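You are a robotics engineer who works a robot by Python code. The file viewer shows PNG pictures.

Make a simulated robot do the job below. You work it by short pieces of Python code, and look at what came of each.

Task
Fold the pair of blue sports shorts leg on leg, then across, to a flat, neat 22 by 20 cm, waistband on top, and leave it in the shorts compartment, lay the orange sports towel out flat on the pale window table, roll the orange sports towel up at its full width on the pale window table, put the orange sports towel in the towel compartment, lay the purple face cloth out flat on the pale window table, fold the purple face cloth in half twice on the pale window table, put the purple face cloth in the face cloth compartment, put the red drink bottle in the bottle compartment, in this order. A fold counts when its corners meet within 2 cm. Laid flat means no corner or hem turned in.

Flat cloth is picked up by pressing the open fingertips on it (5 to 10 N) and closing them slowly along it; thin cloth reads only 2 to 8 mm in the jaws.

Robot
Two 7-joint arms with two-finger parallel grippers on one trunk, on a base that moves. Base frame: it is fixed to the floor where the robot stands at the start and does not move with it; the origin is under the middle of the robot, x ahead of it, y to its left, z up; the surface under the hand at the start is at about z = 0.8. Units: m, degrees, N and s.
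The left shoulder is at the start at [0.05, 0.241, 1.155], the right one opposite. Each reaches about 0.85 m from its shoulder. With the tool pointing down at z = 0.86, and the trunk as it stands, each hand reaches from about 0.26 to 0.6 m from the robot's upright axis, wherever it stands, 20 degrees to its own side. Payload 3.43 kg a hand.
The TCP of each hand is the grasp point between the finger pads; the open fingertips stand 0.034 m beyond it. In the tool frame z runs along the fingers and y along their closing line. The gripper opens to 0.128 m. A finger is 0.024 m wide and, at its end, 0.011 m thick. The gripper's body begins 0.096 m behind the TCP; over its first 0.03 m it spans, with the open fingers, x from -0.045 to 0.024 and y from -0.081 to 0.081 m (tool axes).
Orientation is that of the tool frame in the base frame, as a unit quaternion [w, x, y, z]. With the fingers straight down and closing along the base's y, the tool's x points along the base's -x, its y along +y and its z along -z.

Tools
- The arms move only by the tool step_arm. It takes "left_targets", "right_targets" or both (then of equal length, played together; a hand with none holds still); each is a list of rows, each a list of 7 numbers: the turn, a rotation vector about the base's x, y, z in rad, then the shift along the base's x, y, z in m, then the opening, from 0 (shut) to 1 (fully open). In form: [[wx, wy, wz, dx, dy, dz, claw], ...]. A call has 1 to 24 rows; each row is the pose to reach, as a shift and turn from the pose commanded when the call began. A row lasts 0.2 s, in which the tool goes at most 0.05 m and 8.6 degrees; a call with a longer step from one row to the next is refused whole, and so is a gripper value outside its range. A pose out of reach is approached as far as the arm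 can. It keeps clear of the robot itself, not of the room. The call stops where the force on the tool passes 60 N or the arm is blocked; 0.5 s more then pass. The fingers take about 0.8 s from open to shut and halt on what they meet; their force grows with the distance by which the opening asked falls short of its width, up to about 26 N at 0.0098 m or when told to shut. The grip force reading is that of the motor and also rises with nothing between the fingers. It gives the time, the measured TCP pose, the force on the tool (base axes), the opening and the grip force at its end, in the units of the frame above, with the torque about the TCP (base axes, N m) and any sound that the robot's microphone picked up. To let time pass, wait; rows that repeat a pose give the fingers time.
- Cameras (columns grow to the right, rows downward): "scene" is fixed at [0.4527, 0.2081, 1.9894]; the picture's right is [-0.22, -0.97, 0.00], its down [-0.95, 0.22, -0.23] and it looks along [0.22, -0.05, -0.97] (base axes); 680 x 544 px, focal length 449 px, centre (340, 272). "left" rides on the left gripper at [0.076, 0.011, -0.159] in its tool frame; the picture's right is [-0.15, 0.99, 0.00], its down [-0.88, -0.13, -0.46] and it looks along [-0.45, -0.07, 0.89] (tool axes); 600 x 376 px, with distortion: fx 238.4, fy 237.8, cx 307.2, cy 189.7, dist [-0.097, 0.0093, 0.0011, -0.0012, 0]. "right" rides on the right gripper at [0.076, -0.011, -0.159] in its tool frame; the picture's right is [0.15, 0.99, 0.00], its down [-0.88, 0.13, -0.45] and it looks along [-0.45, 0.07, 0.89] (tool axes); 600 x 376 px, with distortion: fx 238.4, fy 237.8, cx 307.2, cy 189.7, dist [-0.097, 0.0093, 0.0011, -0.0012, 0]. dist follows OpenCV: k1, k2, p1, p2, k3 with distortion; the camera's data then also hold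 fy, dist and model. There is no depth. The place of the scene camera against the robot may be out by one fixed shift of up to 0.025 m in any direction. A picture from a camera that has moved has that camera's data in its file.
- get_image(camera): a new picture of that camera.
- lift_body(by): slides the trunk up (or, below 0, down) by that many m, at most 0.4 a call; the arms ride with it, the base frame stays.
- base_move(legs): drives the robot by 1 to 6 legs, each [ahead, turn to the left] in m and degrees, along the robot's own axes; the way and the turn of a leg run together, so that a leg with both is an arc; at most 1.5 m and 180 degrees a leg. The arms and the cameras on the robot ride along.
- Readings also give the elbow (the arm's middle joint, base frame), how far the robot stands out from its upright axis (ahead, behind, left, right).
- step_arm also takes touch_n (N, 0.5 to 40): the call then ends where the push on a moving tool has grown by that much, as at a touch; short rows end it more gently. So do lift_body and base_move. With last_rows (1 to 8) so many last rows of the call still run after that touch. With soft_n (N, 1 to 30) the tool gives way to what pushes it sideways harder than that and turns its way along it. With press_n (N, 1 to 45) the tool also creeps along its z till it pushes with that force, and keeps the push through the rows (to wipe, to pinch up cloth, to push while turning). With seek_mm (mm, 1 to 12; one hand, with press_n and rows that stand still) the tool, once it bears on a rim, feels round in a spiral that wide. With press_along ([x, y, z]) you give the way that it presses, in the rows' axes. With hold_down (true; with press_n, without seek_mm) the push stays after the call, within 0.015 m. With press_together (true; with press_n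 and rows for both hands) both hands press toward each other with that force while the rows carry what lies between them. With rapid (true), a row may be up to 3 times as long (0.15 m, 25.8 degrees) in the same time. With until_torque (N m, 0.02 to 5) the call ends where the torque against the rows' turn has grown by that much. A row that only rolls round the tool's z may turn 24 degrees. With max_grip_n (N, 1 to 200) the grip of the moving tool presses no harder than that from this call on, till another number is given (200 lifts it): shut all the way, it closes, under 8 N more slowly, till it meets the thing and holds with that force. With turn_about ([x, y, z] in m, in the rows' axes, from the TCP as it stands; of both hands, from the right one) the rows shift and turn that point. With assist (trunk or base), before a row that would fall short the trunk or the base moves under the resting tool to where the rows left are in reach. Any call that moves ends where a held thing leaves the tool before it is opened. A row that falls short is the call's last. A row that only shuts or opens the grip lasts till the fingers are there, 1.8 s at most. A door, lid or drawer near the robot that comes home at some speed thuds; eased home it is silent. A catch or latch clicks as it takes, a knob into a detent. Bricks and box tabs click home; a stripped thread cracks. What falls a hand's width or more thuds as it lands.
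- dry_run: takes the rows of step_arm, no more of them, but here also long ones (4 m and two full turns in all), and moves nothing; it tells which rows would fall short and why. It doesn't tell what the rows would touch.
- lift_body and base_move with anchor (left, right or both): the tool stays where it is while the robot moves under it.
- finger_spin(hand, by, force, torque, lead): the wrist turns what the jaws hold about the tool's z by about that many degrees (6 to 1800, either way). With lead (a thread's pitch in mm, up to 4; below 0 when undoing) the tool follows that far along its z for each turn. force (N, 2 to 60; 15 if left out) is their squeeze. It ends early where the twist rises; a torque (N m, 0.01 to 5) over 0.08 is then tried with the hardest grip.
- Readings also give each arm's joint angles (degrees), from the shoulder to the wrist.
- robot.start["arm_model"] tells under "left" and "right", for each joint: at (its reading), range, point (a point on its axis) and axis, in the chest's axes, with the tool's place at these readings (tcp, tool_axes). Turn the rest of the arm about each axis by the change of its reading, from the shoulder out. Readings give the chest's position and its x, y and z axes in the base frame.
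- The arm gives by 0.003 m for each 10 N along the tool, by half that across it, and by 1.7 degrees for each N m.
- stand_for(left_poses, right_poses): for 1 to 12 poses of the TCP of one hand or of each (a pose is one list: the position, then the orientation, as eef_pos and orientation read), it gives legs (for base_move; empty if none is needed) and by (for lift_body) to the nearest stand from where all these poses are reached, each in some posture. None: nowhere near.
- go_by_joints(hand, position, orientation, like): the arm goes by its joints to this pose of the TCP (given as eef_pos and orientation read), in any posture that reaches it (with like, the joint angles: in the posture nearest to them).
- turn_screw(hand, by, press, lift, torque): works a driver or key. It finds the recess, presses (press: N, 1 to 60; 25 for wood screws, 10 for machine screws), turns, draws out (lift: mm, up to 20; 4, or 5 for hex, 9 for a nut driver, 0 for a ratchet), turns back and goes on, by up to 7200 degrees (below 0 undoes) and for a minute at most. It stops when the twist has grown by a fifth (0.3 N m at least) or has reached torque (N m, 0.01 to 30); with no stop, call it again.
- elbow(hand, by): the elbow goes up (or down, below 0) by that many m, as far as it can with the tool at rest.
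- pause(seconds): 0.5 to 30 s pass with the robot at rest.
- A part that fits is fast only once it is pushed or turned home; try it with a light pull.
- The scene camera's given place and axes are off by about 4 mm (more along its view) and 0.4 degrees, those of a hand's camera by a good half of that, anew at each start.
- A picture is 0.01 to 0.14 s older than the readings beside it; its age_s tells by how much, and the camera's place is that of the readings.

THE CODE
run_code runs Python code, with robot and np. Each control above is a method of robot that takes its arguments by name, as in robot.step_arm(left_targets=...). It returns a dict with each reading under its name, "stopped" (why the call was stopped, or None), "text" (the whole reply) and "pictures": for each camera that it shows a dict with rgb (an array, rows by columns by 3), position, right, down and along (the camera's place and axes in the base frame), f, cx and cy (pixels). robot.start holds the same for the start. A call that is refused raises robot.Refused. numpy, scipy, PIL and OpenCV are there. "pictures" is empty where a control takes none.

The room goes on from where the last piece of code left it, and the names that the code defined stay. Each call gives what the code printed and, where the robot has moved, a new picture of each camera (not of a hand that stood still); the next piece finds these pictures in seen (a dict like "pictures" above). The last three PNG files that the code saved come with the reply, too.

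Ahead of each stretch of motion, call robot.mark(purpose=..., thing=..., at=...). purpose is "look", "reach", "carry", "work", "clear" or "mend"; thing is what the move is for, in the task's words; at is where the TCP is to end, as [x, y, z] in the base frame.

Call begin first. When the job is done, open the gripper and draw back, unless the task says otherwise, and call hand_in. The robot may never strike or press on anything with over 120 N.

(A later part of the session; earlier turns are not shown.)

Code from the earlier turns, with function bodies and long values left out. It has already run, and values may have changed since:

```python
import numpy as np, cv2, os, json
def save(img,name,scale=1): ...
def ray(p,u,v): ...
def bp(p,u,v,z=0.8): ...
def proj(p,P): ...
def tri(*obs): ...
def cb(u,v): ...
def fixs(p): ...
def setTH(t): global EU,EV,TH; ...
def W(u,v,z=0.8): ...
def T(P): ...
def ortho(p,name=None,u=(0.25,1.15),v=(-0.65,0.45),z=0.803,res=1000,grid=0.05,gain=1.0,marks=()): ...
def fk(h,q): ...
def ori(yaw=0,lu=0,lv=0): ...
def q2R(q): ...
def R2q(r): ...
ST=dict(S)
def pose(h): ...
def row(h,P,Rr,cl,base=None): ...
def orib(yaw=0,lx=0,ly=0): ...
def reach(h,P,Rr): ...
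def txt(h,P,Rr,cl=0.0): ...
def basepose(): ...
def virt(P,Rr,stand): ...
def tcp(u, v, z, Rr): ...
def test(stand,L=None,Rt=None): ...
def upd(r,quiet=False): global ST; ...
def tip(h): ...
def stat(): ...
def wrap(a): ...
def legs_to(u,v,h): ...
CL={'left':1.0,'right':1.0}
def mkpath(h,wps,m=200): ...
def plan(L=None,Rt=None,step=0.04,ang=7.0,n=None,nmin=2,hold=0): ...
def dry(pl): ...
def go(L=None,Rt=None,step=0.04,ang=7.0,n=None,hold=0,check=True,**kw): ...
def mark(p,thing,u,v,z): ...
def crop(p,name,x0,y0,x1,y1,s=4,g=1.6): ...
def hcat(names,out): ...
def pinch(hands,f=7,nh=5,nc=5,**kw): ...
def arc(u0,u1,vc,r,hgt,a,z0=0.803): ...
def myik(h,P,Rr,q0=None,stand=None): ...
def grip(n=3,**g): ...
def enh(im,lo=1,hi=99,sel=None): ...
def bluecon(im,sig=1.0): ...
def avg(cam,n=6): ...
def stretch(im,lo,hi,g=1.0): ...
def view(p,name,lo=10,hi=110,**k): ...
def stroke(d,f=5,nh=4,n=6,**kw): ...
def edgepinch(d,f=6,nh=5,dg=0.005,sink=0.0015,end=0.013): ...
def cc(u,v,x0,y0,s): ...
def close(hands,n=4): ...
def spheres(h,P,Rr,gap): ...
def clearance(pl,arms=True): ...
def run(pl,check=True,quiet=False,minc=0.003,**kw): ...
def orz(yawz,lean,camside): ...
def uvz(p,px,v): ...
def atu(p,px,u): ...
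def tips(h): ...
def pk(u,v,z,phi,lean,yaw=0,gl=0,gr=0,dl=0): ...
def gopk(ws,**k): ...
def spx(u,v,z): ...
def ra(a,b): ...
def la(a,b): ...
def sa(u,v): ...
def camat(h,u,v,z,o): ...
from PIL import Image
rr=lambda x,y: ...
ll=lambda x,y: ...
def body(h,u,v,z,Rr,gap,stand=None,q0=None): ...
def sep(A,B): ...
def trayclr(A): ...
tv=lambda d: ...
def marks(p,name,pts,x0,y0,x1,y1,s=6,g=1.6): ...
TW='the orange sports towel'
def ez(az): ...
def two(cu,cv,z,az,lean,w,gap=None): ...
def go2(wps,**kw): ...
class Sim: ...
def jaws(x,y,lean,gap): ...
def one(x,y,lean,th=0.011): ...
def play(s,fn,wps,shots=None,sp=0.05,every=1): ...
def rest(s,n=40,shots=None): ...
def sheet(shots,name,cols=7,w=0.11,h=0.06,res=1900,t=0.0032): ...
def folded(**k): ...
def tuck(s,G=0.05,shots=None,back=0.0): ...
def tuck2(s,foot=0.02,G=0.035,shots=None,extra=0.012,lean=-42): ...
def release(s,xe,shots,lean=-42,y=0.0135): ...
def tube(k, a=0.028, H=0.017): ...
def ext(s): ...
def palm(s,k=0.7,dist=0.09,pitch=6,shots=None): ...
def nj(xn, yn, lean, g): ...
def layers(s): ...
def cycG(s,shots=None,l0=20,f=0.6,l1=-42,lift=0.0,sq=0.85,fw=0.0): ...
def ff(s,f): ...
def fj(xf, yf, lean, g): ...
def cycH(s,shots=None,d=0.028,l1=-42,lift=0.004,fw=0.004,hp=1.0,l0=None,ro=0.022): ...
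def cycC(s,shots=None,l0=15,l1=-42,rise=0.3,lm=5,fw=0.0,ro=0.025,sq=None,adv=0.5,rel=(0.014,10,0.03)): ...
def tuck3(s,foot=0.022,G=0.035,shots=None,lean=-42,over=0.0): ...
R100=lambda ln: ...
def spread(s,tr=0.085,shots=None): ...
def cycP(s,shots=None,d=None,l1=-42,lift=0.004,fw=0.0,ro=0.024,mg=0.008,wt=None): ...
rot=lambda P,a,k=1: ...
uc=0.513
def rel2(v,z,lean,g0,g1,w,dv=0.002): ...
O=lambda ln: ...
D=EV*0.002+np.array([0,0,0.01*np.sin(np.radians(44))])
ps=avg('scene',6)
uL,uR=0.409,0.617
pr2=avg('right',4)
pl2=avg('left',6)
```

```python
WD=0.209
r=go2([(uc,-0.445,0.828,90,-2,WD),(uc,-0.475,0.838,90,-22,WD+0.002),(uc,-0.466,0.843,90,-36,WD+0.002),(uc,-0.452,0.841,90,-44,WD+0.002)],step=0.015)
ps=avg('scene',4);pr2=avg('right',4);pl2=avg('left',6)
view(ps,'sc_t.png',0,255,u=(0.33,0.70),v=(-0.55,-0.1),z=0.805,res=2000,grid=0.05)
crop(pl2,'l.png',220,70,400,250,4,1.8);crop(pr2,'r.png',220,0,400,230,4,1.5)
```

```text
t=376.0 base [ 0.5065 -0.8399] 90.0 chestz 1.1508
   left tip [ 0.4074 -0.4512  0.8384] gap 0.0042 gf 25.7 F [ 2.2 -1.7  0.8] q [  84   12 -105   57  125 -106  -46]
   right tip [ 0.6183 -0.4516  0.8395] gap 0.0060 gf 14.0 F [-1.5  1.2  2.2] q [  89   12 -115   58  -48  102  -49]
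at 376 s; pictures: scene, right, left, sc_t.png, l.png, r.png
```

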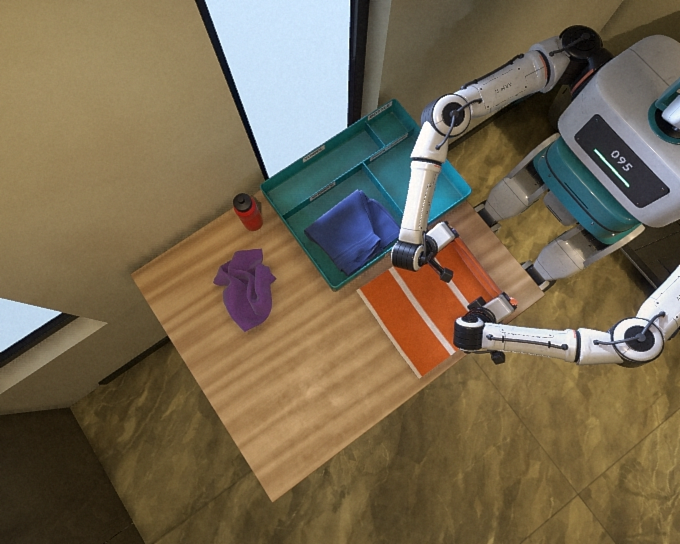

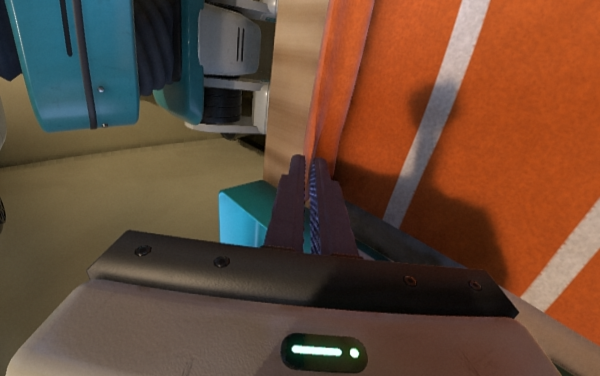

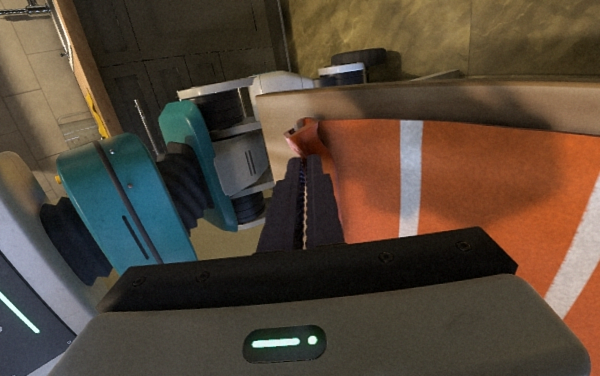

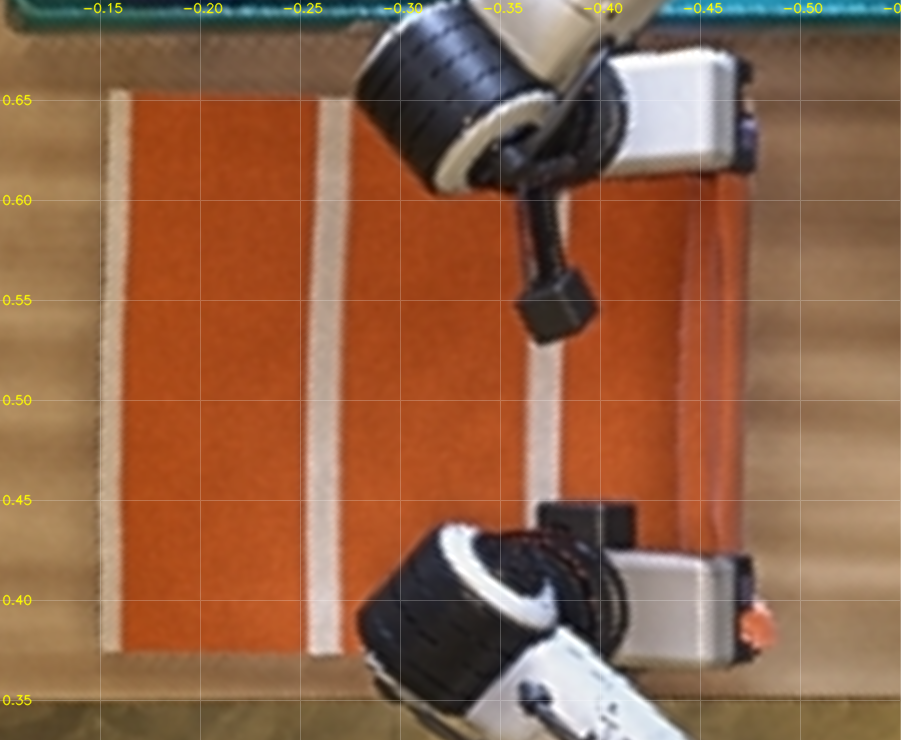

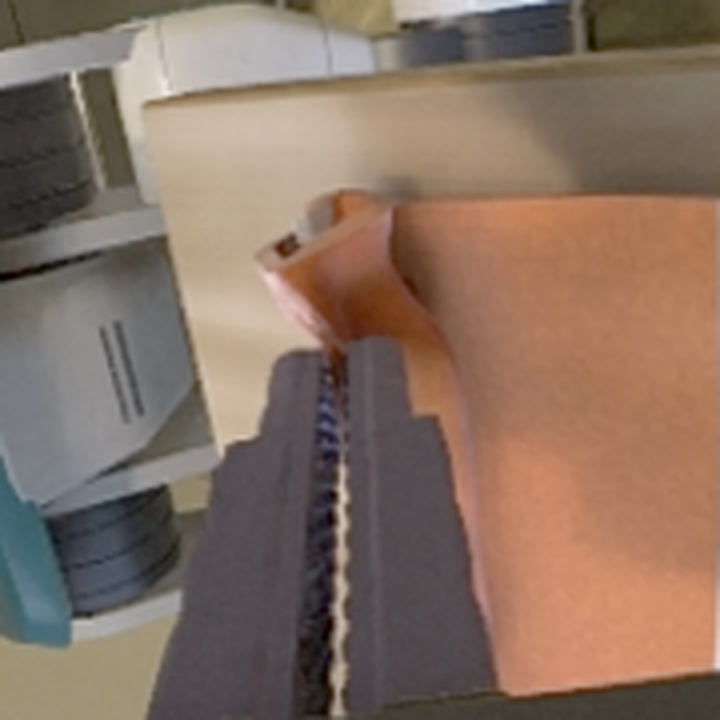

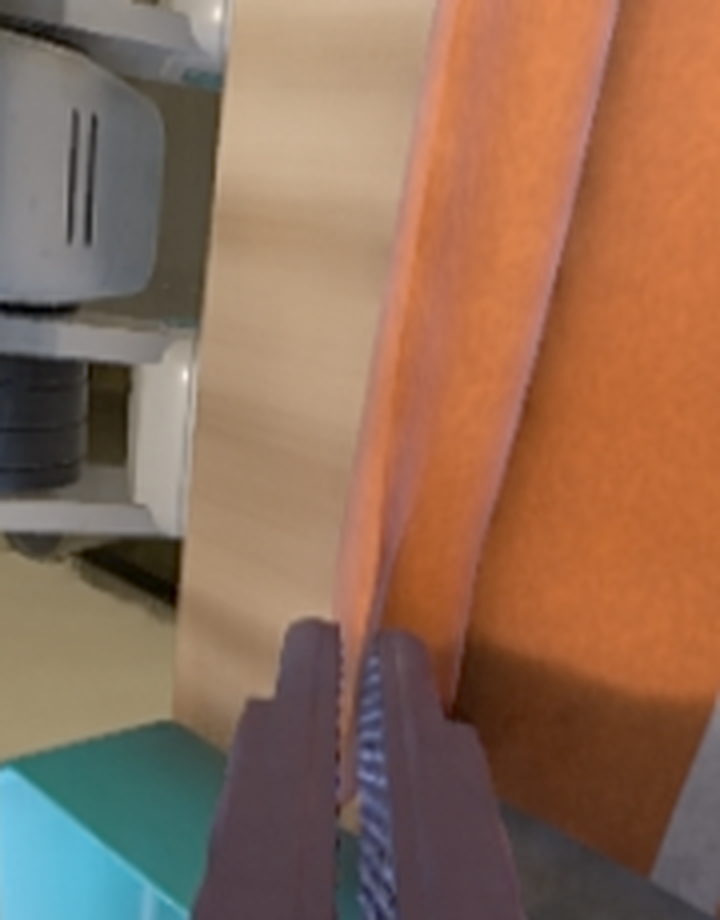

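```python
r=go2([(uc,-0.432,0.836,90,-44,WD+0.002),(uc,-0.411,0.828,90,-43,WD+0.002),(uc,-0.408,0.821,90,-43,WD+0.001),(uc,-0.414,0.817,90,-43,WD)],step=0.01)
ps=avg('scene',4);view(ps,'a.png',0,255,u=(0.36,0.67),v=(-0.51,-0.33),z=0.81,res=2500,grid=0.02)
pl2=avg('left',6);crop(pl2,'l0.png',220,70,400,250,4,1.8)
r=rel2(0,0,-43,0.005,0.024,WD,dv=0.001)
r=go2([(uc,-0.402,0.83,90,-34,WD,0.03),(uc,-0.398,0.853,90,-16,WD,0.04),(uc,-0.435,0.853,90,9,WD,0.04)],step=0.02)
ps=avg('scene',6);pr2=avg('right',4);pl2=avg('left',8)
view(ps,'sc_t.png',0,255,u=(0.36,0.67),v=(-0.51,-0.33),z=0.81,res=2500,grid=0.02)
Image.fromarray(np.hstack([np.array(Image.open('a.png')),np.array(Image.open('sc_t.png'))])).save('sc_t.png')
crop(pl2,'l.png',220,70,400,250,4,1.8)
```

```text
t=377.8 base [ 0.5065 -0.8399] 90.0 chestz 1.1547
   left tip [ 0.4083 -0.4133  0.8188] gap 0.0042 gf 25.7 F [0.7 1.  6.1] q [  81    3 -106   35  122 -110  -57]
   right tip [ 0.6183 -0.4128  0.8173] gap 0.0063 gf 14.8 F [-1.4  1.6  4.2] q [  84    3 -115   36  -51  107  -59]
t=380.7 base [ 0.5065 -0.8399] 90.0 chestz 1.1546
   left tip [ 0.4082 -0.4352  0.8527] gap 0.0393 gf 0.1 F [-0.7  1.6 -0.6] q [ 104   31 -112  120   84  -71   -1]
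   right tip [ 0.6172 -0.4346  0.8536] gap 0.0393 gf 0.1 F [-0.7 -0.3  0.6] q [ 114   28 -124  120  -91   60   -1]
at 381 s; pictures: scene, right, left, l0.png, sc_t.png, l.png
```

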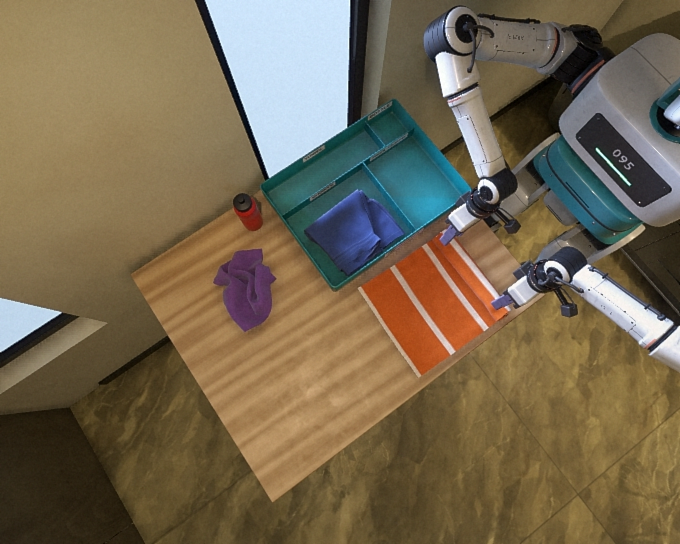

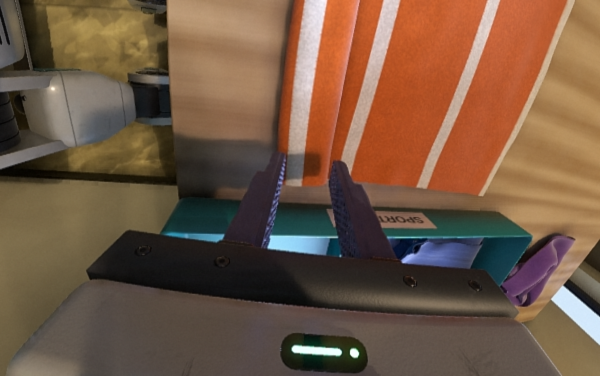

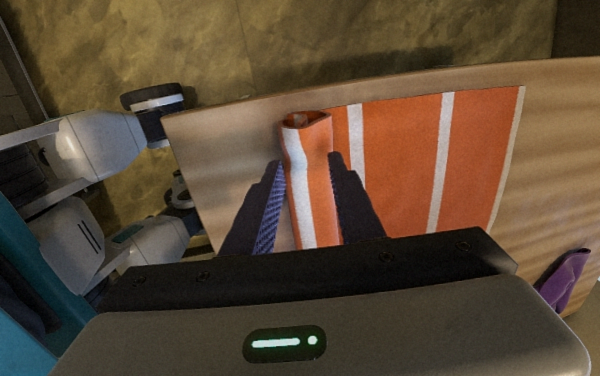

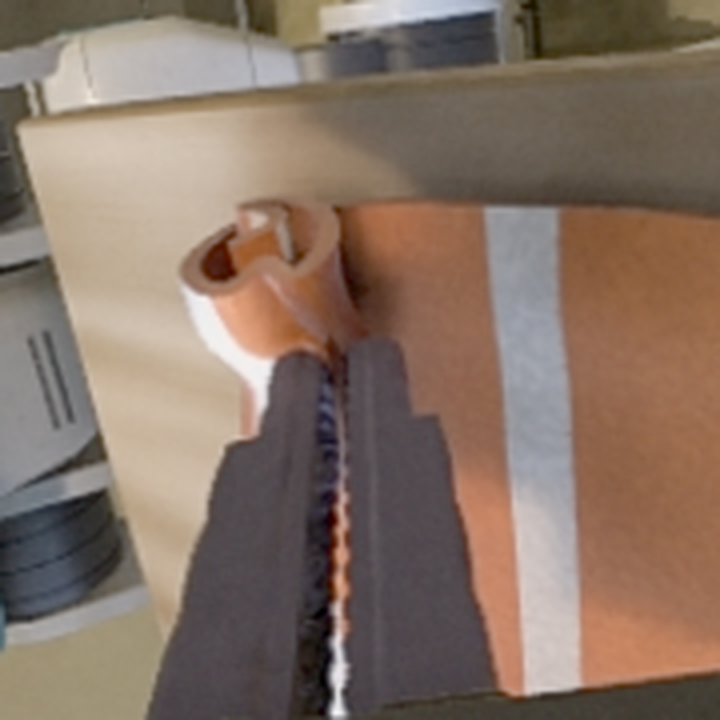

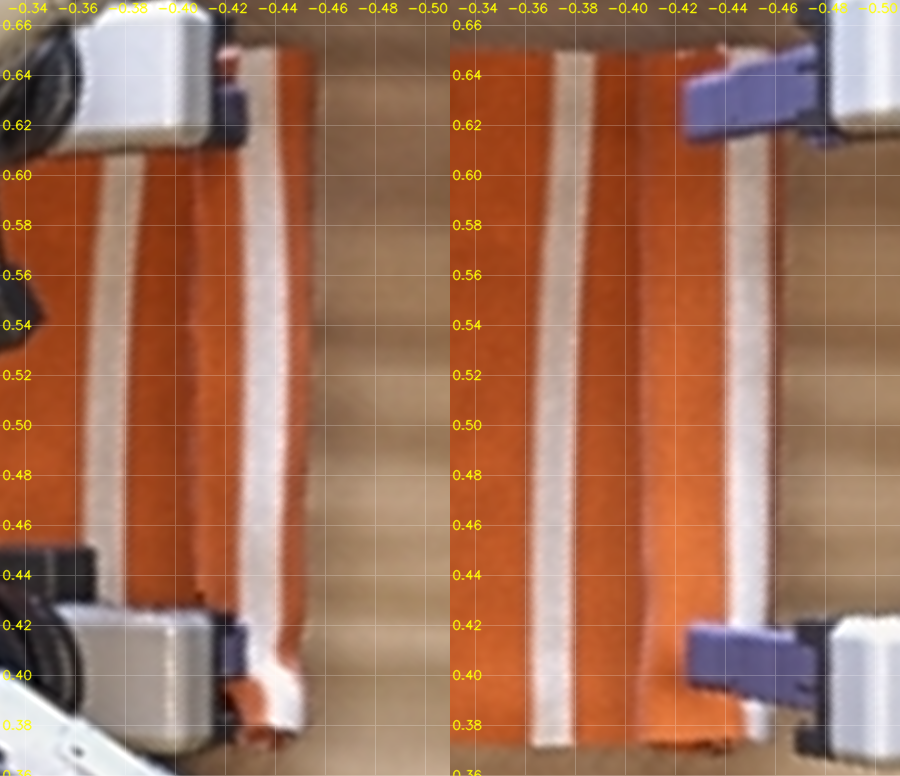

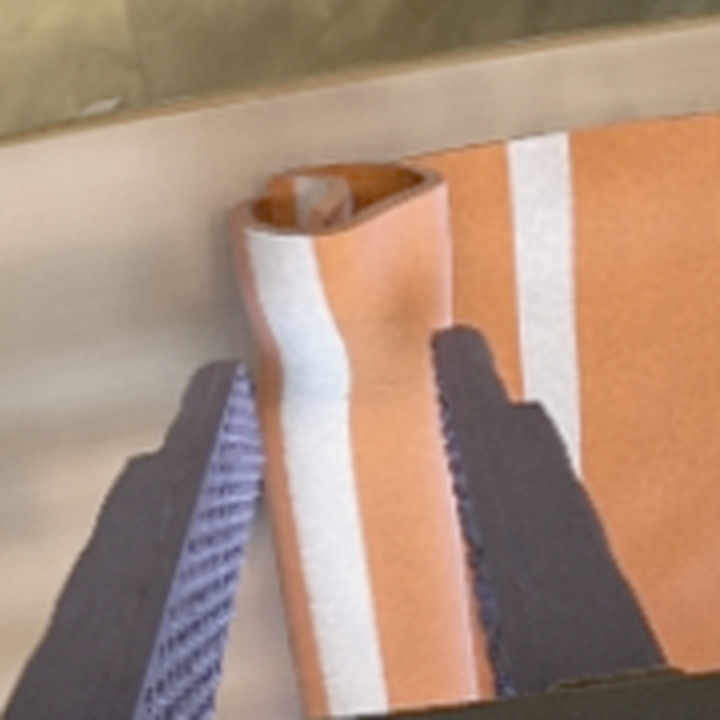

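```python
def endview(p,name,u0,v=(-0.49,-0.37),z=(0.785,0.86),res=7000,g=1.8):
    vs=np.arange(v[0],v[1],1/res);zs=np.arange(z[1],z[0],-1/res);ZZ,VV=np.meshgrid(zs,vs,indexing='ij')
    P=u0*EU+VV[...,None]*EV+ZZ[...,None]*np.array([0,0,1.]);m=proj(fixs(p),P).astype(np.float32)
    im=cv2.remap(np.ascontiguousarray(p['rgb']),m[...,0],m[...,1],cv2.INTER_CUBIC);im=(255*np.clip(im/255.,0,1)**(1/g)).astype(np.uint8)
    for a in np.arange(np.ceil(v[0]*100),v[1]*100,2)/100: cv2.putText(im,'%.2f'%a,(int((a-v[0])*res)-18,12),0,0.4,(255,255,0),1);cv2.line(im,(int((a-v[0])*res),14),(int((a-v[0])*res),24),(255,255,0))
    for a in np.arange(0.8,z[1],0.01): cv2.putText(im,'%.2f'%a,(2,int((z[1]-a)*res)+4),0,0.4,(255,255,0),1)
    if name: Image.fromarray(im).save(name)
    return im
pl2=avg('left',25)
endview(pl2,'e.png',0.3735,z=(0.77,0.87));crop(pl2,'l.png',270,100,340,140,14,1.8)
```

```text
at 381 s; pictures: e.png, l.png
```

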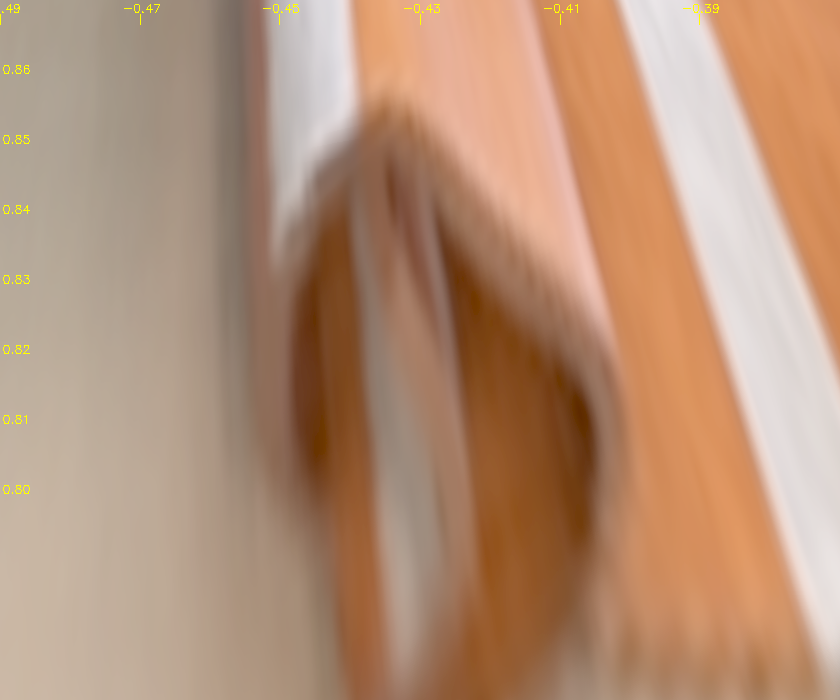

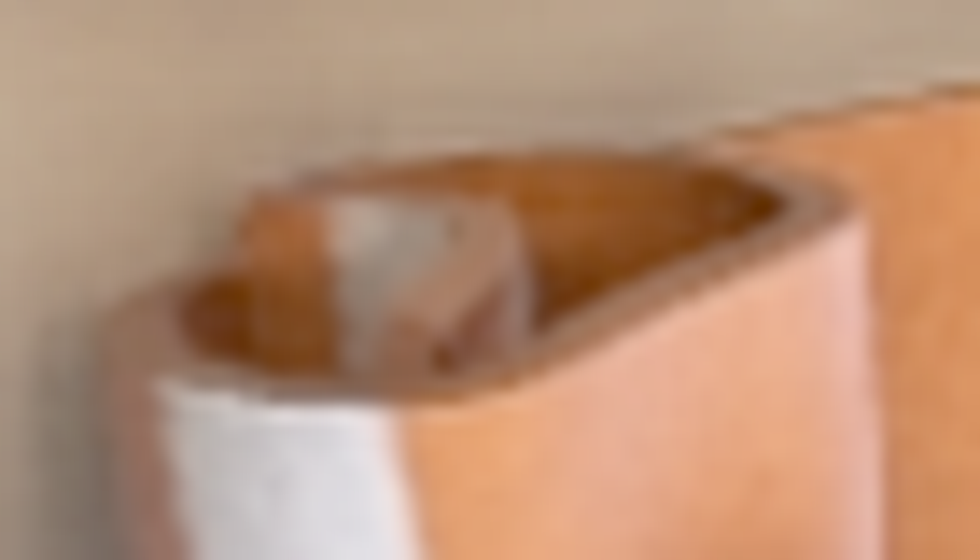

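```python
def fjw(u,vf,zf,l,g,az=90): return (u,vf-g/2*np.cos(np.radians(l)),zf-g/2*np.sin(np.radians(l)),orz(az,l,1),g)
def rgrip(vrL,vrR,d,zf,gend=0.015,f=6,mg=0.005,ztop=0.84):
    """vr: rear of the roll under each hand; d: how far from the rear the far finger presses; zf: height of the pressed stack"""
    lf=lambda g:float(np.degrees(np.arcsin(min(0.42,(zf-0.802)/(g+0.011)))));g0=float(np.hypot(d+mg,zf-0.804))
    r=go([fjw(uL,vrL+d,ztop,lf(g0),g0),fjw(uL,vrL+d,zf+0.003,lf(g0),g0)],[fjw(uR,vrR+d,ztop,lf(g0),g0),fjw(uR,vrR+d,zf+0.003,lf(g0),g0)],step=0.018)
    if r is None: return
    n=int(np.ceil((g0-gend)/0.0055));gs=[g0]*3+list(np.linspace(g0,gend,n+1)[1:]);pl={}
    for h,u,vr in(('left',uL,vrL),('right',uR,vrR)):
        w=[fjw(u,vr+d,zf+0.003,lf(g),g) for g in gs];pl[h]=[(tcp(*x[:4]),x[3],x[4]/0.128) for x in w];pl[h]+=[(pl[h][-1][0],pl[h][-1][1],0.)]*2
    return run(pl,press_n=f,press_along=[0,0,-1])
r=rgrip(-0.457,-0.461,0.032,0.8115)
pr2=avg('right',4);pl2=avg('left',6)
crop(pl2,'l.png',220,70,400,250,4,1.8);crop(pr2,'r.png',220,0,400,230,4,1.5)
```

```text
t=381.7 base [ 0.5065 -0.8399] 90.0 chestz 1.1547
   left tip [ 0.4093 -0.4434  0.8115] gap 0.0393 gf 0.1 F [-1.  -0.3  2.3] q [  99   30 -116  121   74  -68    5]
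   right tip [ 0.617  -0.4483  0.8113] gap 0.0393 gf 0.1 F [ 0.4 -2.   4.2] q [ 110   25 -127  123 -103   58   10]
t=384.5 base [ 0.5065 -0.8399] 90.0 chestz 1.1546
   left tip [ 0.4095 -0.4329  0.8109] gap 0.0114 gf 24.1 F [-0.8 -0.3  6.8] q [  98   28 -118  127   58  -72   18]
   right tip [ 0.6168 -0.4359  0.8127] gap 0.0087 gf 25.8 F [-0.9  0.5  5.7] q [ 108   24 -129  129 -120   62   23]
at 385 s; pictures: scene, right, left, l.png, r.png
```

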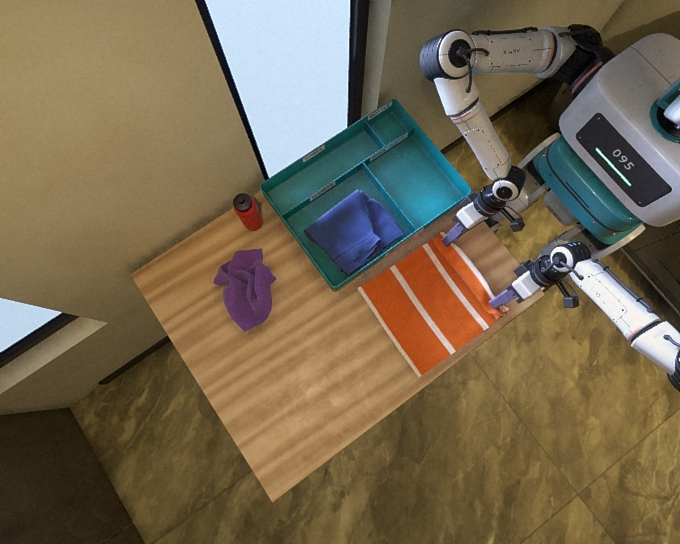

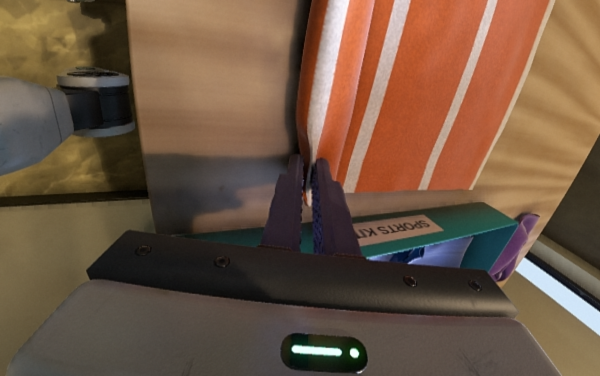

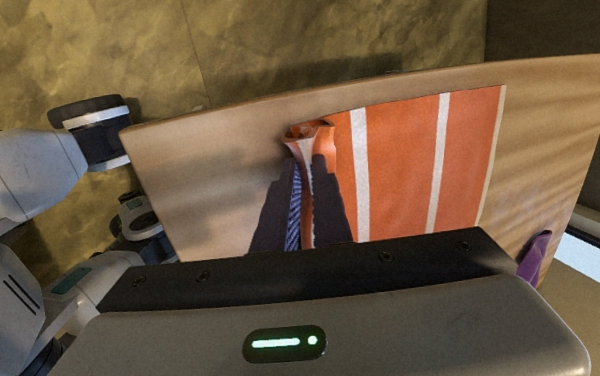

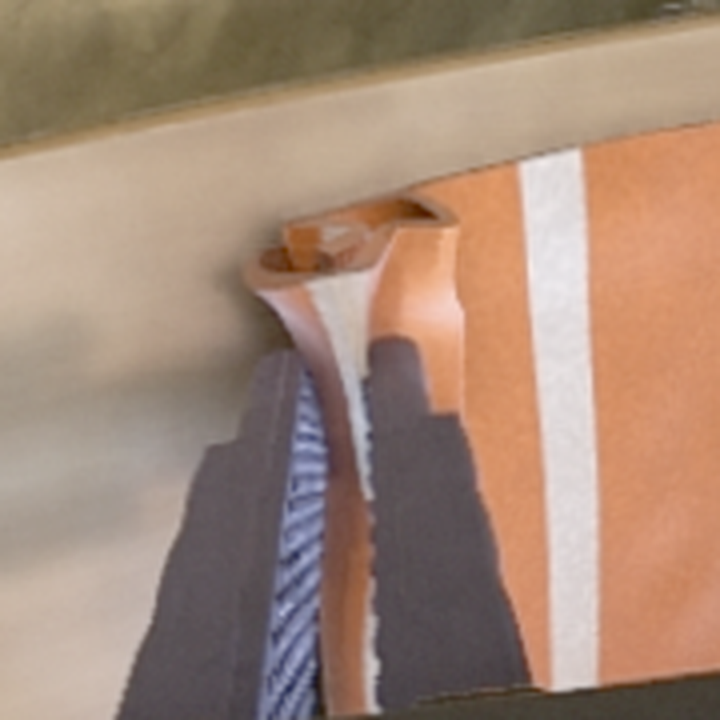

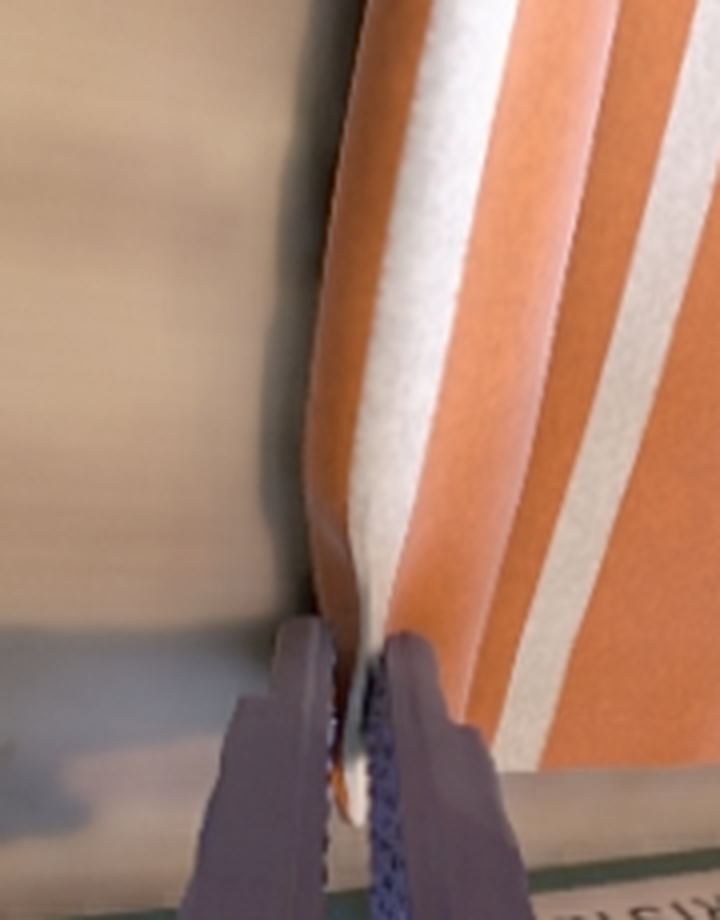

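```python
def rflip(vb=-0.476,fw=0.064,bk=0.007,zh=0.841,ze=0.8205,lean=-43,g0=0.01,g1=0.03,nxt=(-0.44,0.858,11,0.042),look=True):
    t_=(tip('left')+tip('right'))/2
    r=go2([(uc,(t_[1]*2+vb)/3,zh-0.011,90,5,WD),(uc,vb,zh-0.003,90,-18,WD+0.001),(uc,vb+0.01,zh+0.002,90,-34,WD+0.002),(uc,vb+fw*0.6,zh-0.002,90,lean,WD+0.002),(uc,vb+fw-0.003,ze+0.011,90,lean,WD+0.002),(uc,vb+fw,ze+0.005,90,lean,WD+0.001),(uc,vb+fw-bk,ze,90,lean,WD)],step=0.014)
    if r is None or r.get('stopped'): return
    if look:
        p=avg('scene',3);view(p,'a.png',0,255,u=(0.35,0.68),v=(-0.51,-0.31),z=0.815,res=2500,grid=0.02)
    rel2(0,0,lean,g0,g1,WD,dv=0.001);ve=vb+fw-bk
    return go2([(uc,ve+0.012,ze+0.016,90,-34,WD,g1+0.006),(uc,ve+0.015,max(nxt[1],ze+0.038),90,-16,WD,nxt[3]),(uc,nxt[0],nxt[1],90,nxt[2],WD,nxt[3])],step=0.02)
def rlook():
    global ps,pr2,pl2
    ps=avg('scene',6);pr2=avg('right',4);pl2=avg('left',10)
    view(ps,'sc_t.png',0,255,u=(0.35,0.68),v=(-0.51,-0.31),z=0.815,res=2500,grid=0.02)
    Image.fromarray(np.hstack([np.array(Image.open('a.png')),np.array(Image.open('sc_t.png'))])).save('sc_t.png')
    crop(pl2,'l.png',250,85,380,175,8,1.8)
r=rflip();rlook()
```

```text
t=387.6 base [ 0.5065 -0.8399] 90.0 chestz 1.1554
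   left tip [ 0.4084 -0.418   0.8197] gap 0.0087 gf 18.4 F [-0.2  0.5  5.8] q [  81    5 -106   38  122 -109  -56]
   right tip [ 0.6177 -0.4192  0.8197] gap 0.0081 gf 25.5 F [-0.5  2.6  6.3] q [  84    4 -116   39  -50  106  -58]
t=390.6 base [ 0.5065 -0.8399] 90.0 chestz 1.1542
   left tip [ 0.4086 -0.44    0.8586] gap 0.0420 gf 0.1 F [-1.4  1.2 -0.9] q [ 108   30 -115  122   83  -69    2]
   right tip [ 0.6173 -0.4393  0.8579] gap 0.0432 gf 0.1 F [0.1 0.7 1.5] q [ 118   26 -126  123  -92   58    2]
at 391 s; pictures: scene, right, left, a.png, sc_t.png, l.png
```

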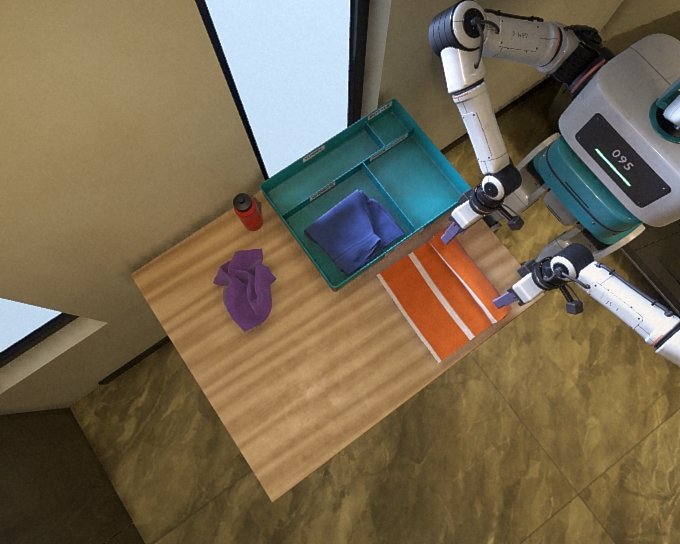

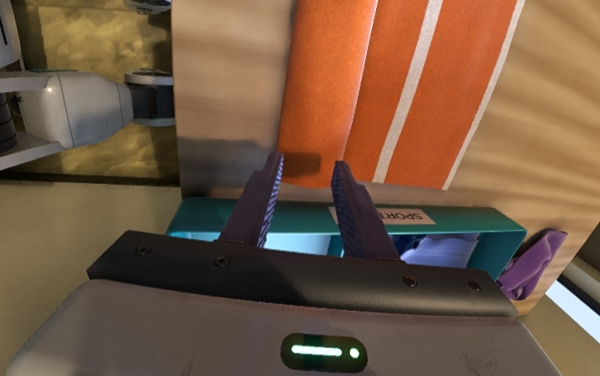

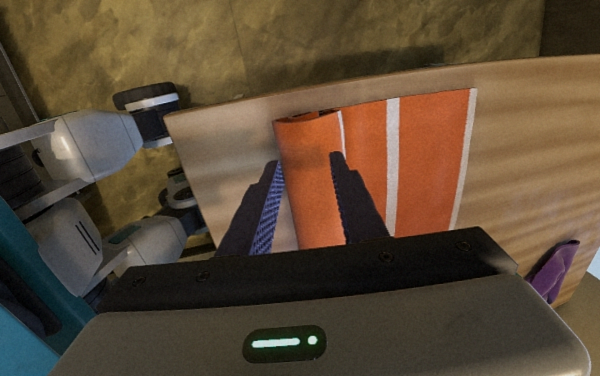

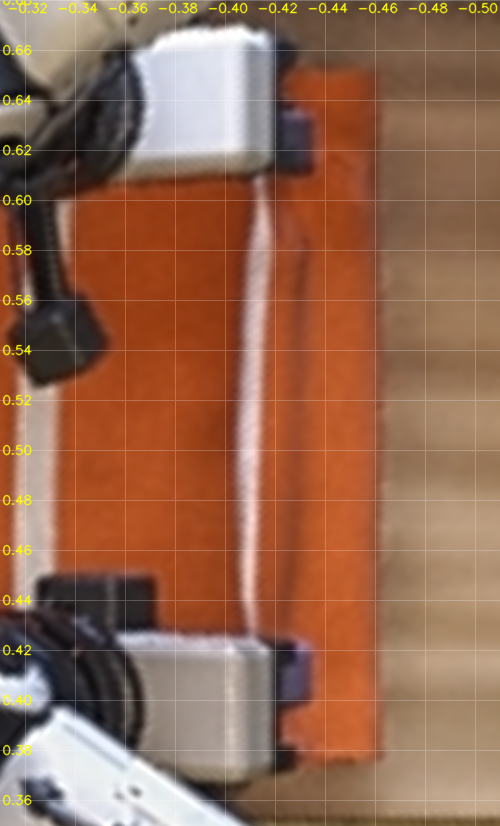

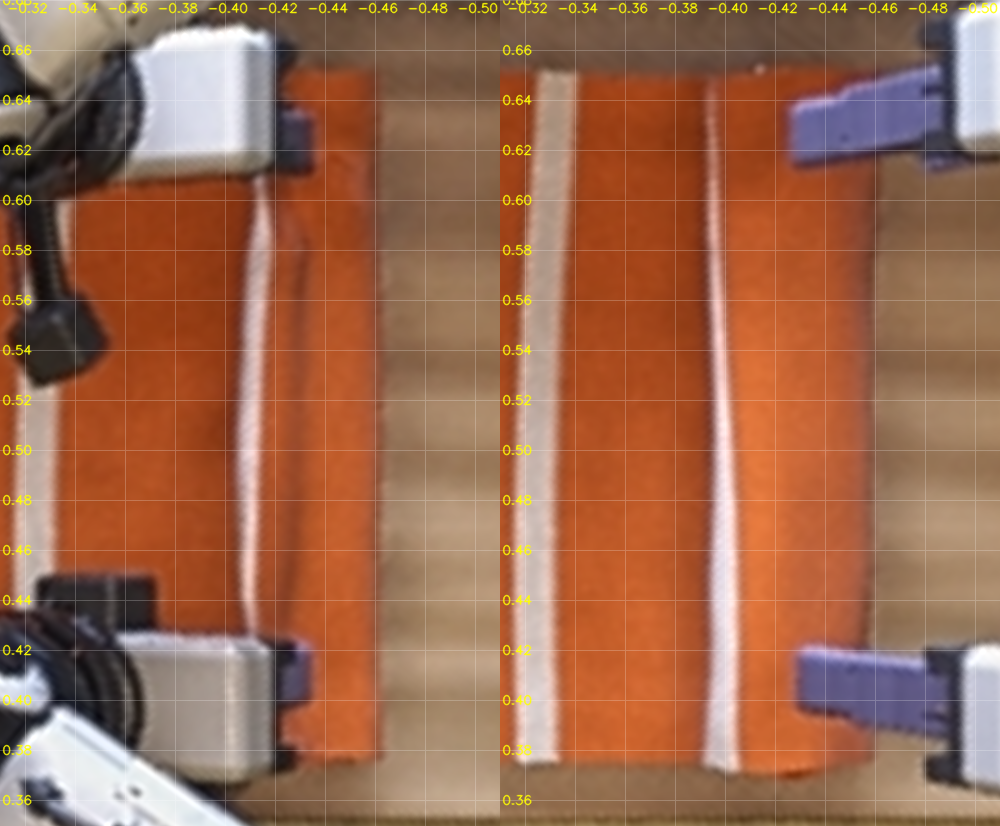

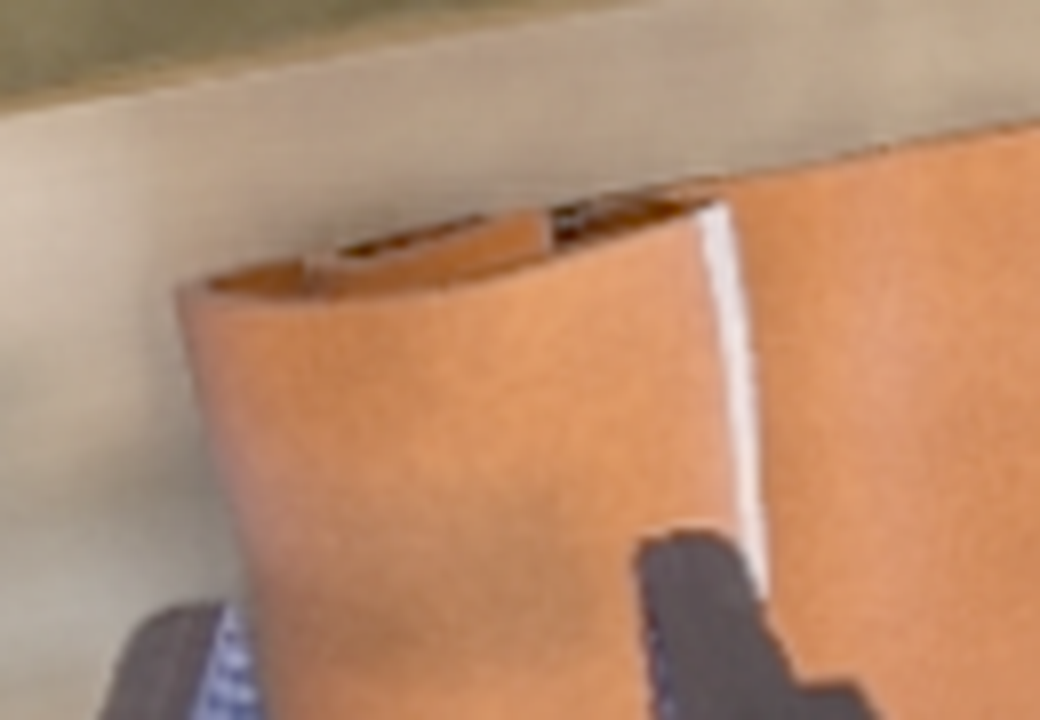

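```python
g=0.042
r=go([fjw(uL,-0.384,0.845,4,g),fjw(uL,-0.384,0.835,-3,0.1),fjw(uL,-0.385,0.8075,-3,0.1),fjw(uL,-0.42,0.8075,-3,0.1)],[fjw(uR,-0.384,0.845,4,g),fjw(uR,-0.384,0.835,-3,0.1),fjw(uR,-0.385,0.8075,-3,0.1),fjw(uR,-0.42,0.8075,-3,0.1)],step=0.014) if False else None
A=[fjw(0,-0.395,0.852,3,0.075),fjw(0,-0.384,0.838,-2,0.105),fjw(0,-0.385,0.8075,-2,0.105)]
r=go([(uL,)+w[1:] for w in A],[(uR,)+w[1:] for w in A],step=0.02)
A=[fjw(0,-0.421,0.8075,-2,0.105)]
r=go([(uL,)+w[1:] for w in A],[(uR,)+w[1:] for w in A],step=0.009)
p=avg('scene',3);view(p,'a.png',0,255,u=(0.35,0.68),v=(-0.51,-0.31),z=0.815,res=2500,grid=0.02)
A=[fjw(0,-0.417,0.82,0,0.1),fjw(0,-0.42,0.85,6,0.08),fjw(0,-0.437,0.856,12,0.045)]
r=go([(uL,)+w[1:] for w in A],[(uR,)+w[1:] for w in A],step=0.02)
rlook()
```

```text
t=391.9 base [ 0.5065 -0.8399] 90.0 chestz 1.1539
   left tip [ 0.4095 -0.4376  0.8089] gap 0.1050 gf 0.0 F [-1.  -0.1  1.1] q [ 100   27 -116  107   95  -68  -13]
   right tip [ 0.6173 -0.438   0.8088] gap 0.1050 gf 0.1 F [-1.1 -1.2  1.1] q [ 109   24 -127  108  -79   58  -14]
t=393.0 base [ 0.5065 -0.8399] 90.0 chestz 1.1539
   left tip [ 0.4084 -0.4734  0.8095] gap 0.1050 gf 0.1 F [-0.   0.8 -0.2] q [ 100   29 -116  115   92  -68   -7]
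   right tip [ 0.6169 -0.4737  0.8097] gap 0.1050 gf 0.3 F [0.2 0.8 0.7] q [ 110   25 -127  116  -82   57   -8]
t=394.3 base [ 0.5065 -0.8399] 90.0 chestz 1.1532
   left tip [ 0.4097 -0.4594  0.8516] gap 0.0453 gf 0.0 F [-0.5  1.8 -1. ] q [ 108   30 -116  127   80  -68    8]
   right tip [ 0.6166 -0.4586  0.8512] gap 0.0447 gf 0.1 F [ 0.6 -0.9  0.3] q [ 120   24 -128  127  -96   56   10]
at 394 s; pictures: scene, right, left, a.png, sc_t.png, l.png
```

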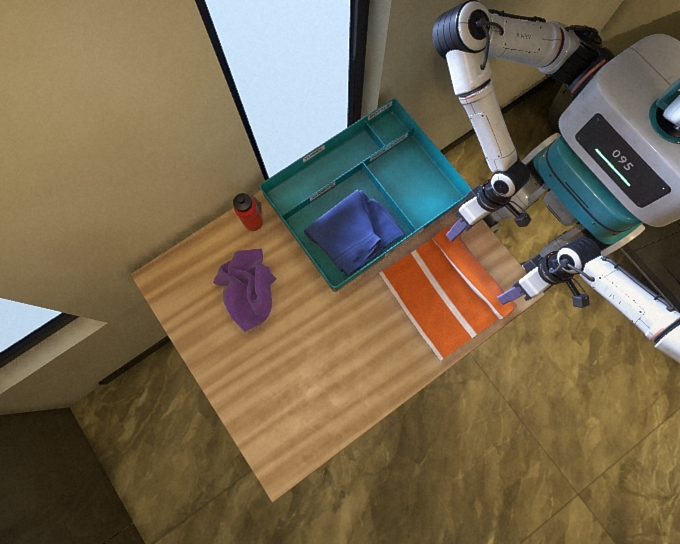

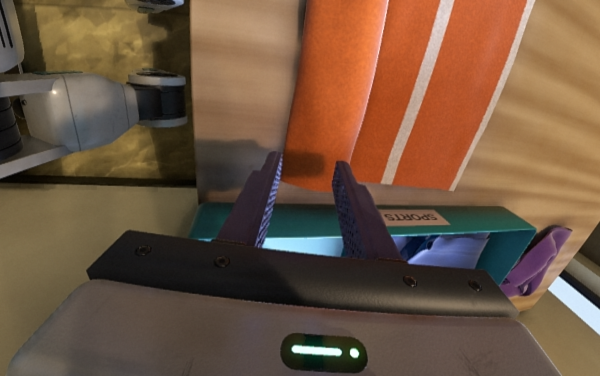

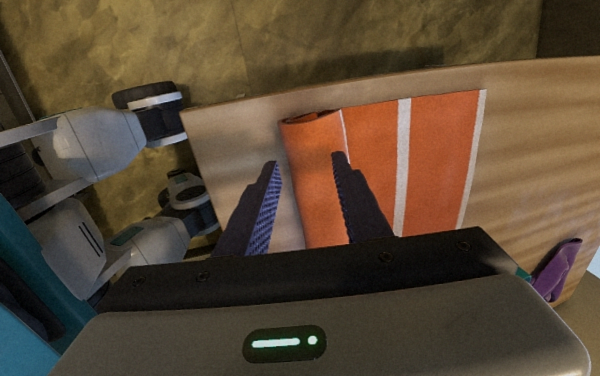

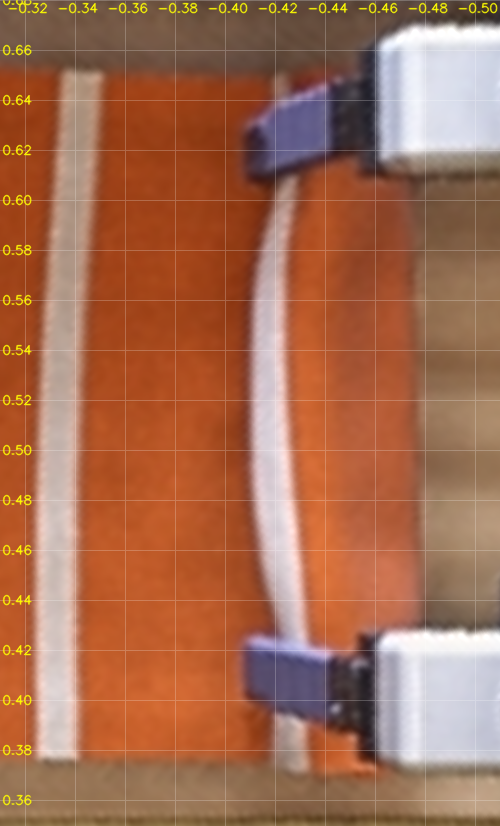

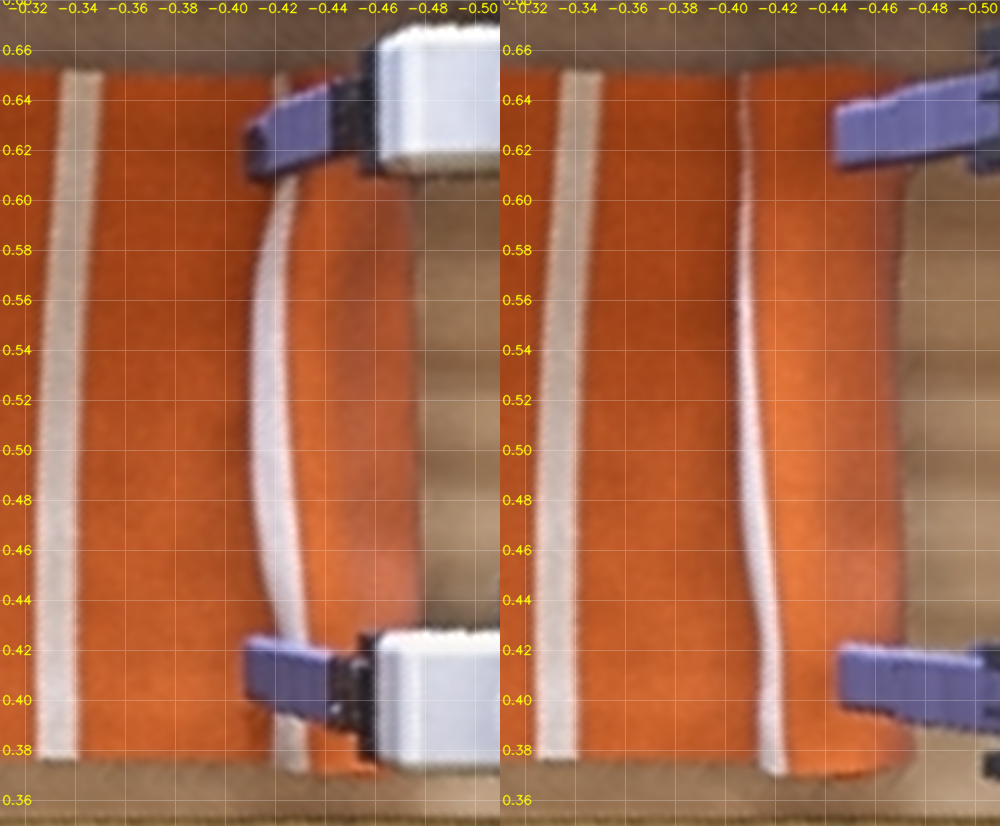

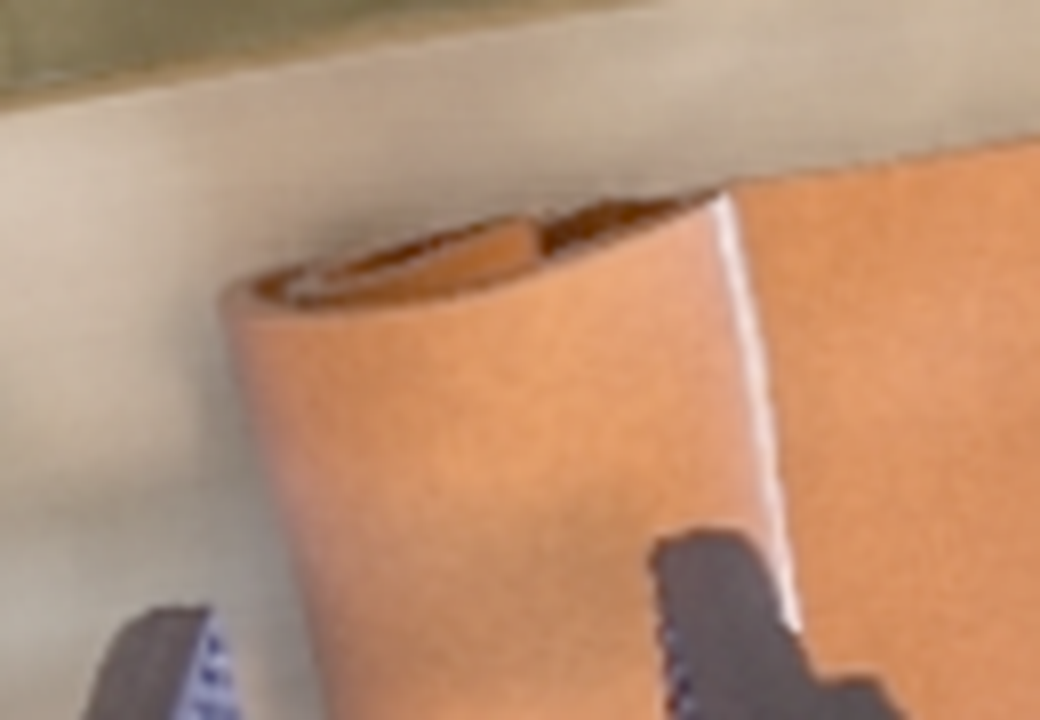

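```python
r=rgrip(-0.474,-0.472,0.036,0.8135,gend=0.017,ztop=0.845)
pl2=avg('left',6);crop(pl2,'l0.png',240,85,390,205,6,1.8)
if r is not None and min(ST['left_finger_gap'],ST['right_finger_gap'])>0.007:
    r=rflip(vb=-0.468,fw=0.049,bk=0.009,zh=0.843,ze=0.823,g0=0.011,g1=0.034,nxt=(-0.445,0.862,12,0.046));rlook()
```

```text
t=395.4 base [ 0.5065 -0.8399] 90.0 chestz 1.1537
   left tip [ 0.409  -0.4577  0.8133] gap 0.0429 gf 0.5 F [-1.   2.   3.8] q [ 103   28 -120  126   72  -66   11]
   right tip [ 0.6167 -0.4565  0.813 ] gap 0.0420 gf 0.4 F [-0.9 -0.9  4.6] q [ 112   24 -129  126 -105   57   13]
t=398.1 base [ 0.5065 -0.8399] 90.0 chestz 1.1535
   left tip [ 0.4096 -0.4469  0.8146] gap 0.0081 gf 18.2 F [-1.1 -2.1  6.3] q [ 102   26 -122  132   54  -71   25]
   right tip [ 0.6164 -0.4452  0.8152] gap 0.0105 gf 24.6 F [-3.2 -2.2  5.9] q [ 110   22 -130  132 -124   64   30]
t=401.1 base [ 0.5065 -0.8399] 90.0 chestz 1.1535
   left tip [ 0.4079 -0.4279  0.8213] gap 0.0066 gf 13.2 F [0.7 1.3 3.1] q [  84    6 -111   44  127 -106  -54]
   right tip [ 0.618  -0.4268  0.8227] gap 0.0081 gf 18.7 F [-1.7  3.8 10.2] q [  86    6 -118   45  -47  104  -56]
t=404.0 base [ 0.5065 -0.8399] 90.0 chestz 1.1544
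   left tip [ 0.4087 -0.4442  0.8627] gap 0.0456 gf 0.1 F [-1.   1.6 -0.8] q [ 112   29 -119  125   83  -65    5]
   right tip [ 0.618  -0.4454  0.8623] gap 0.0441 gf 0.0 F [-0.4  0.9  0.4] q [ 120   25 -127  126  -93   57    6]
at 404 s; pictures: scene, right, left, a.png, sc_t.png, l.png
```

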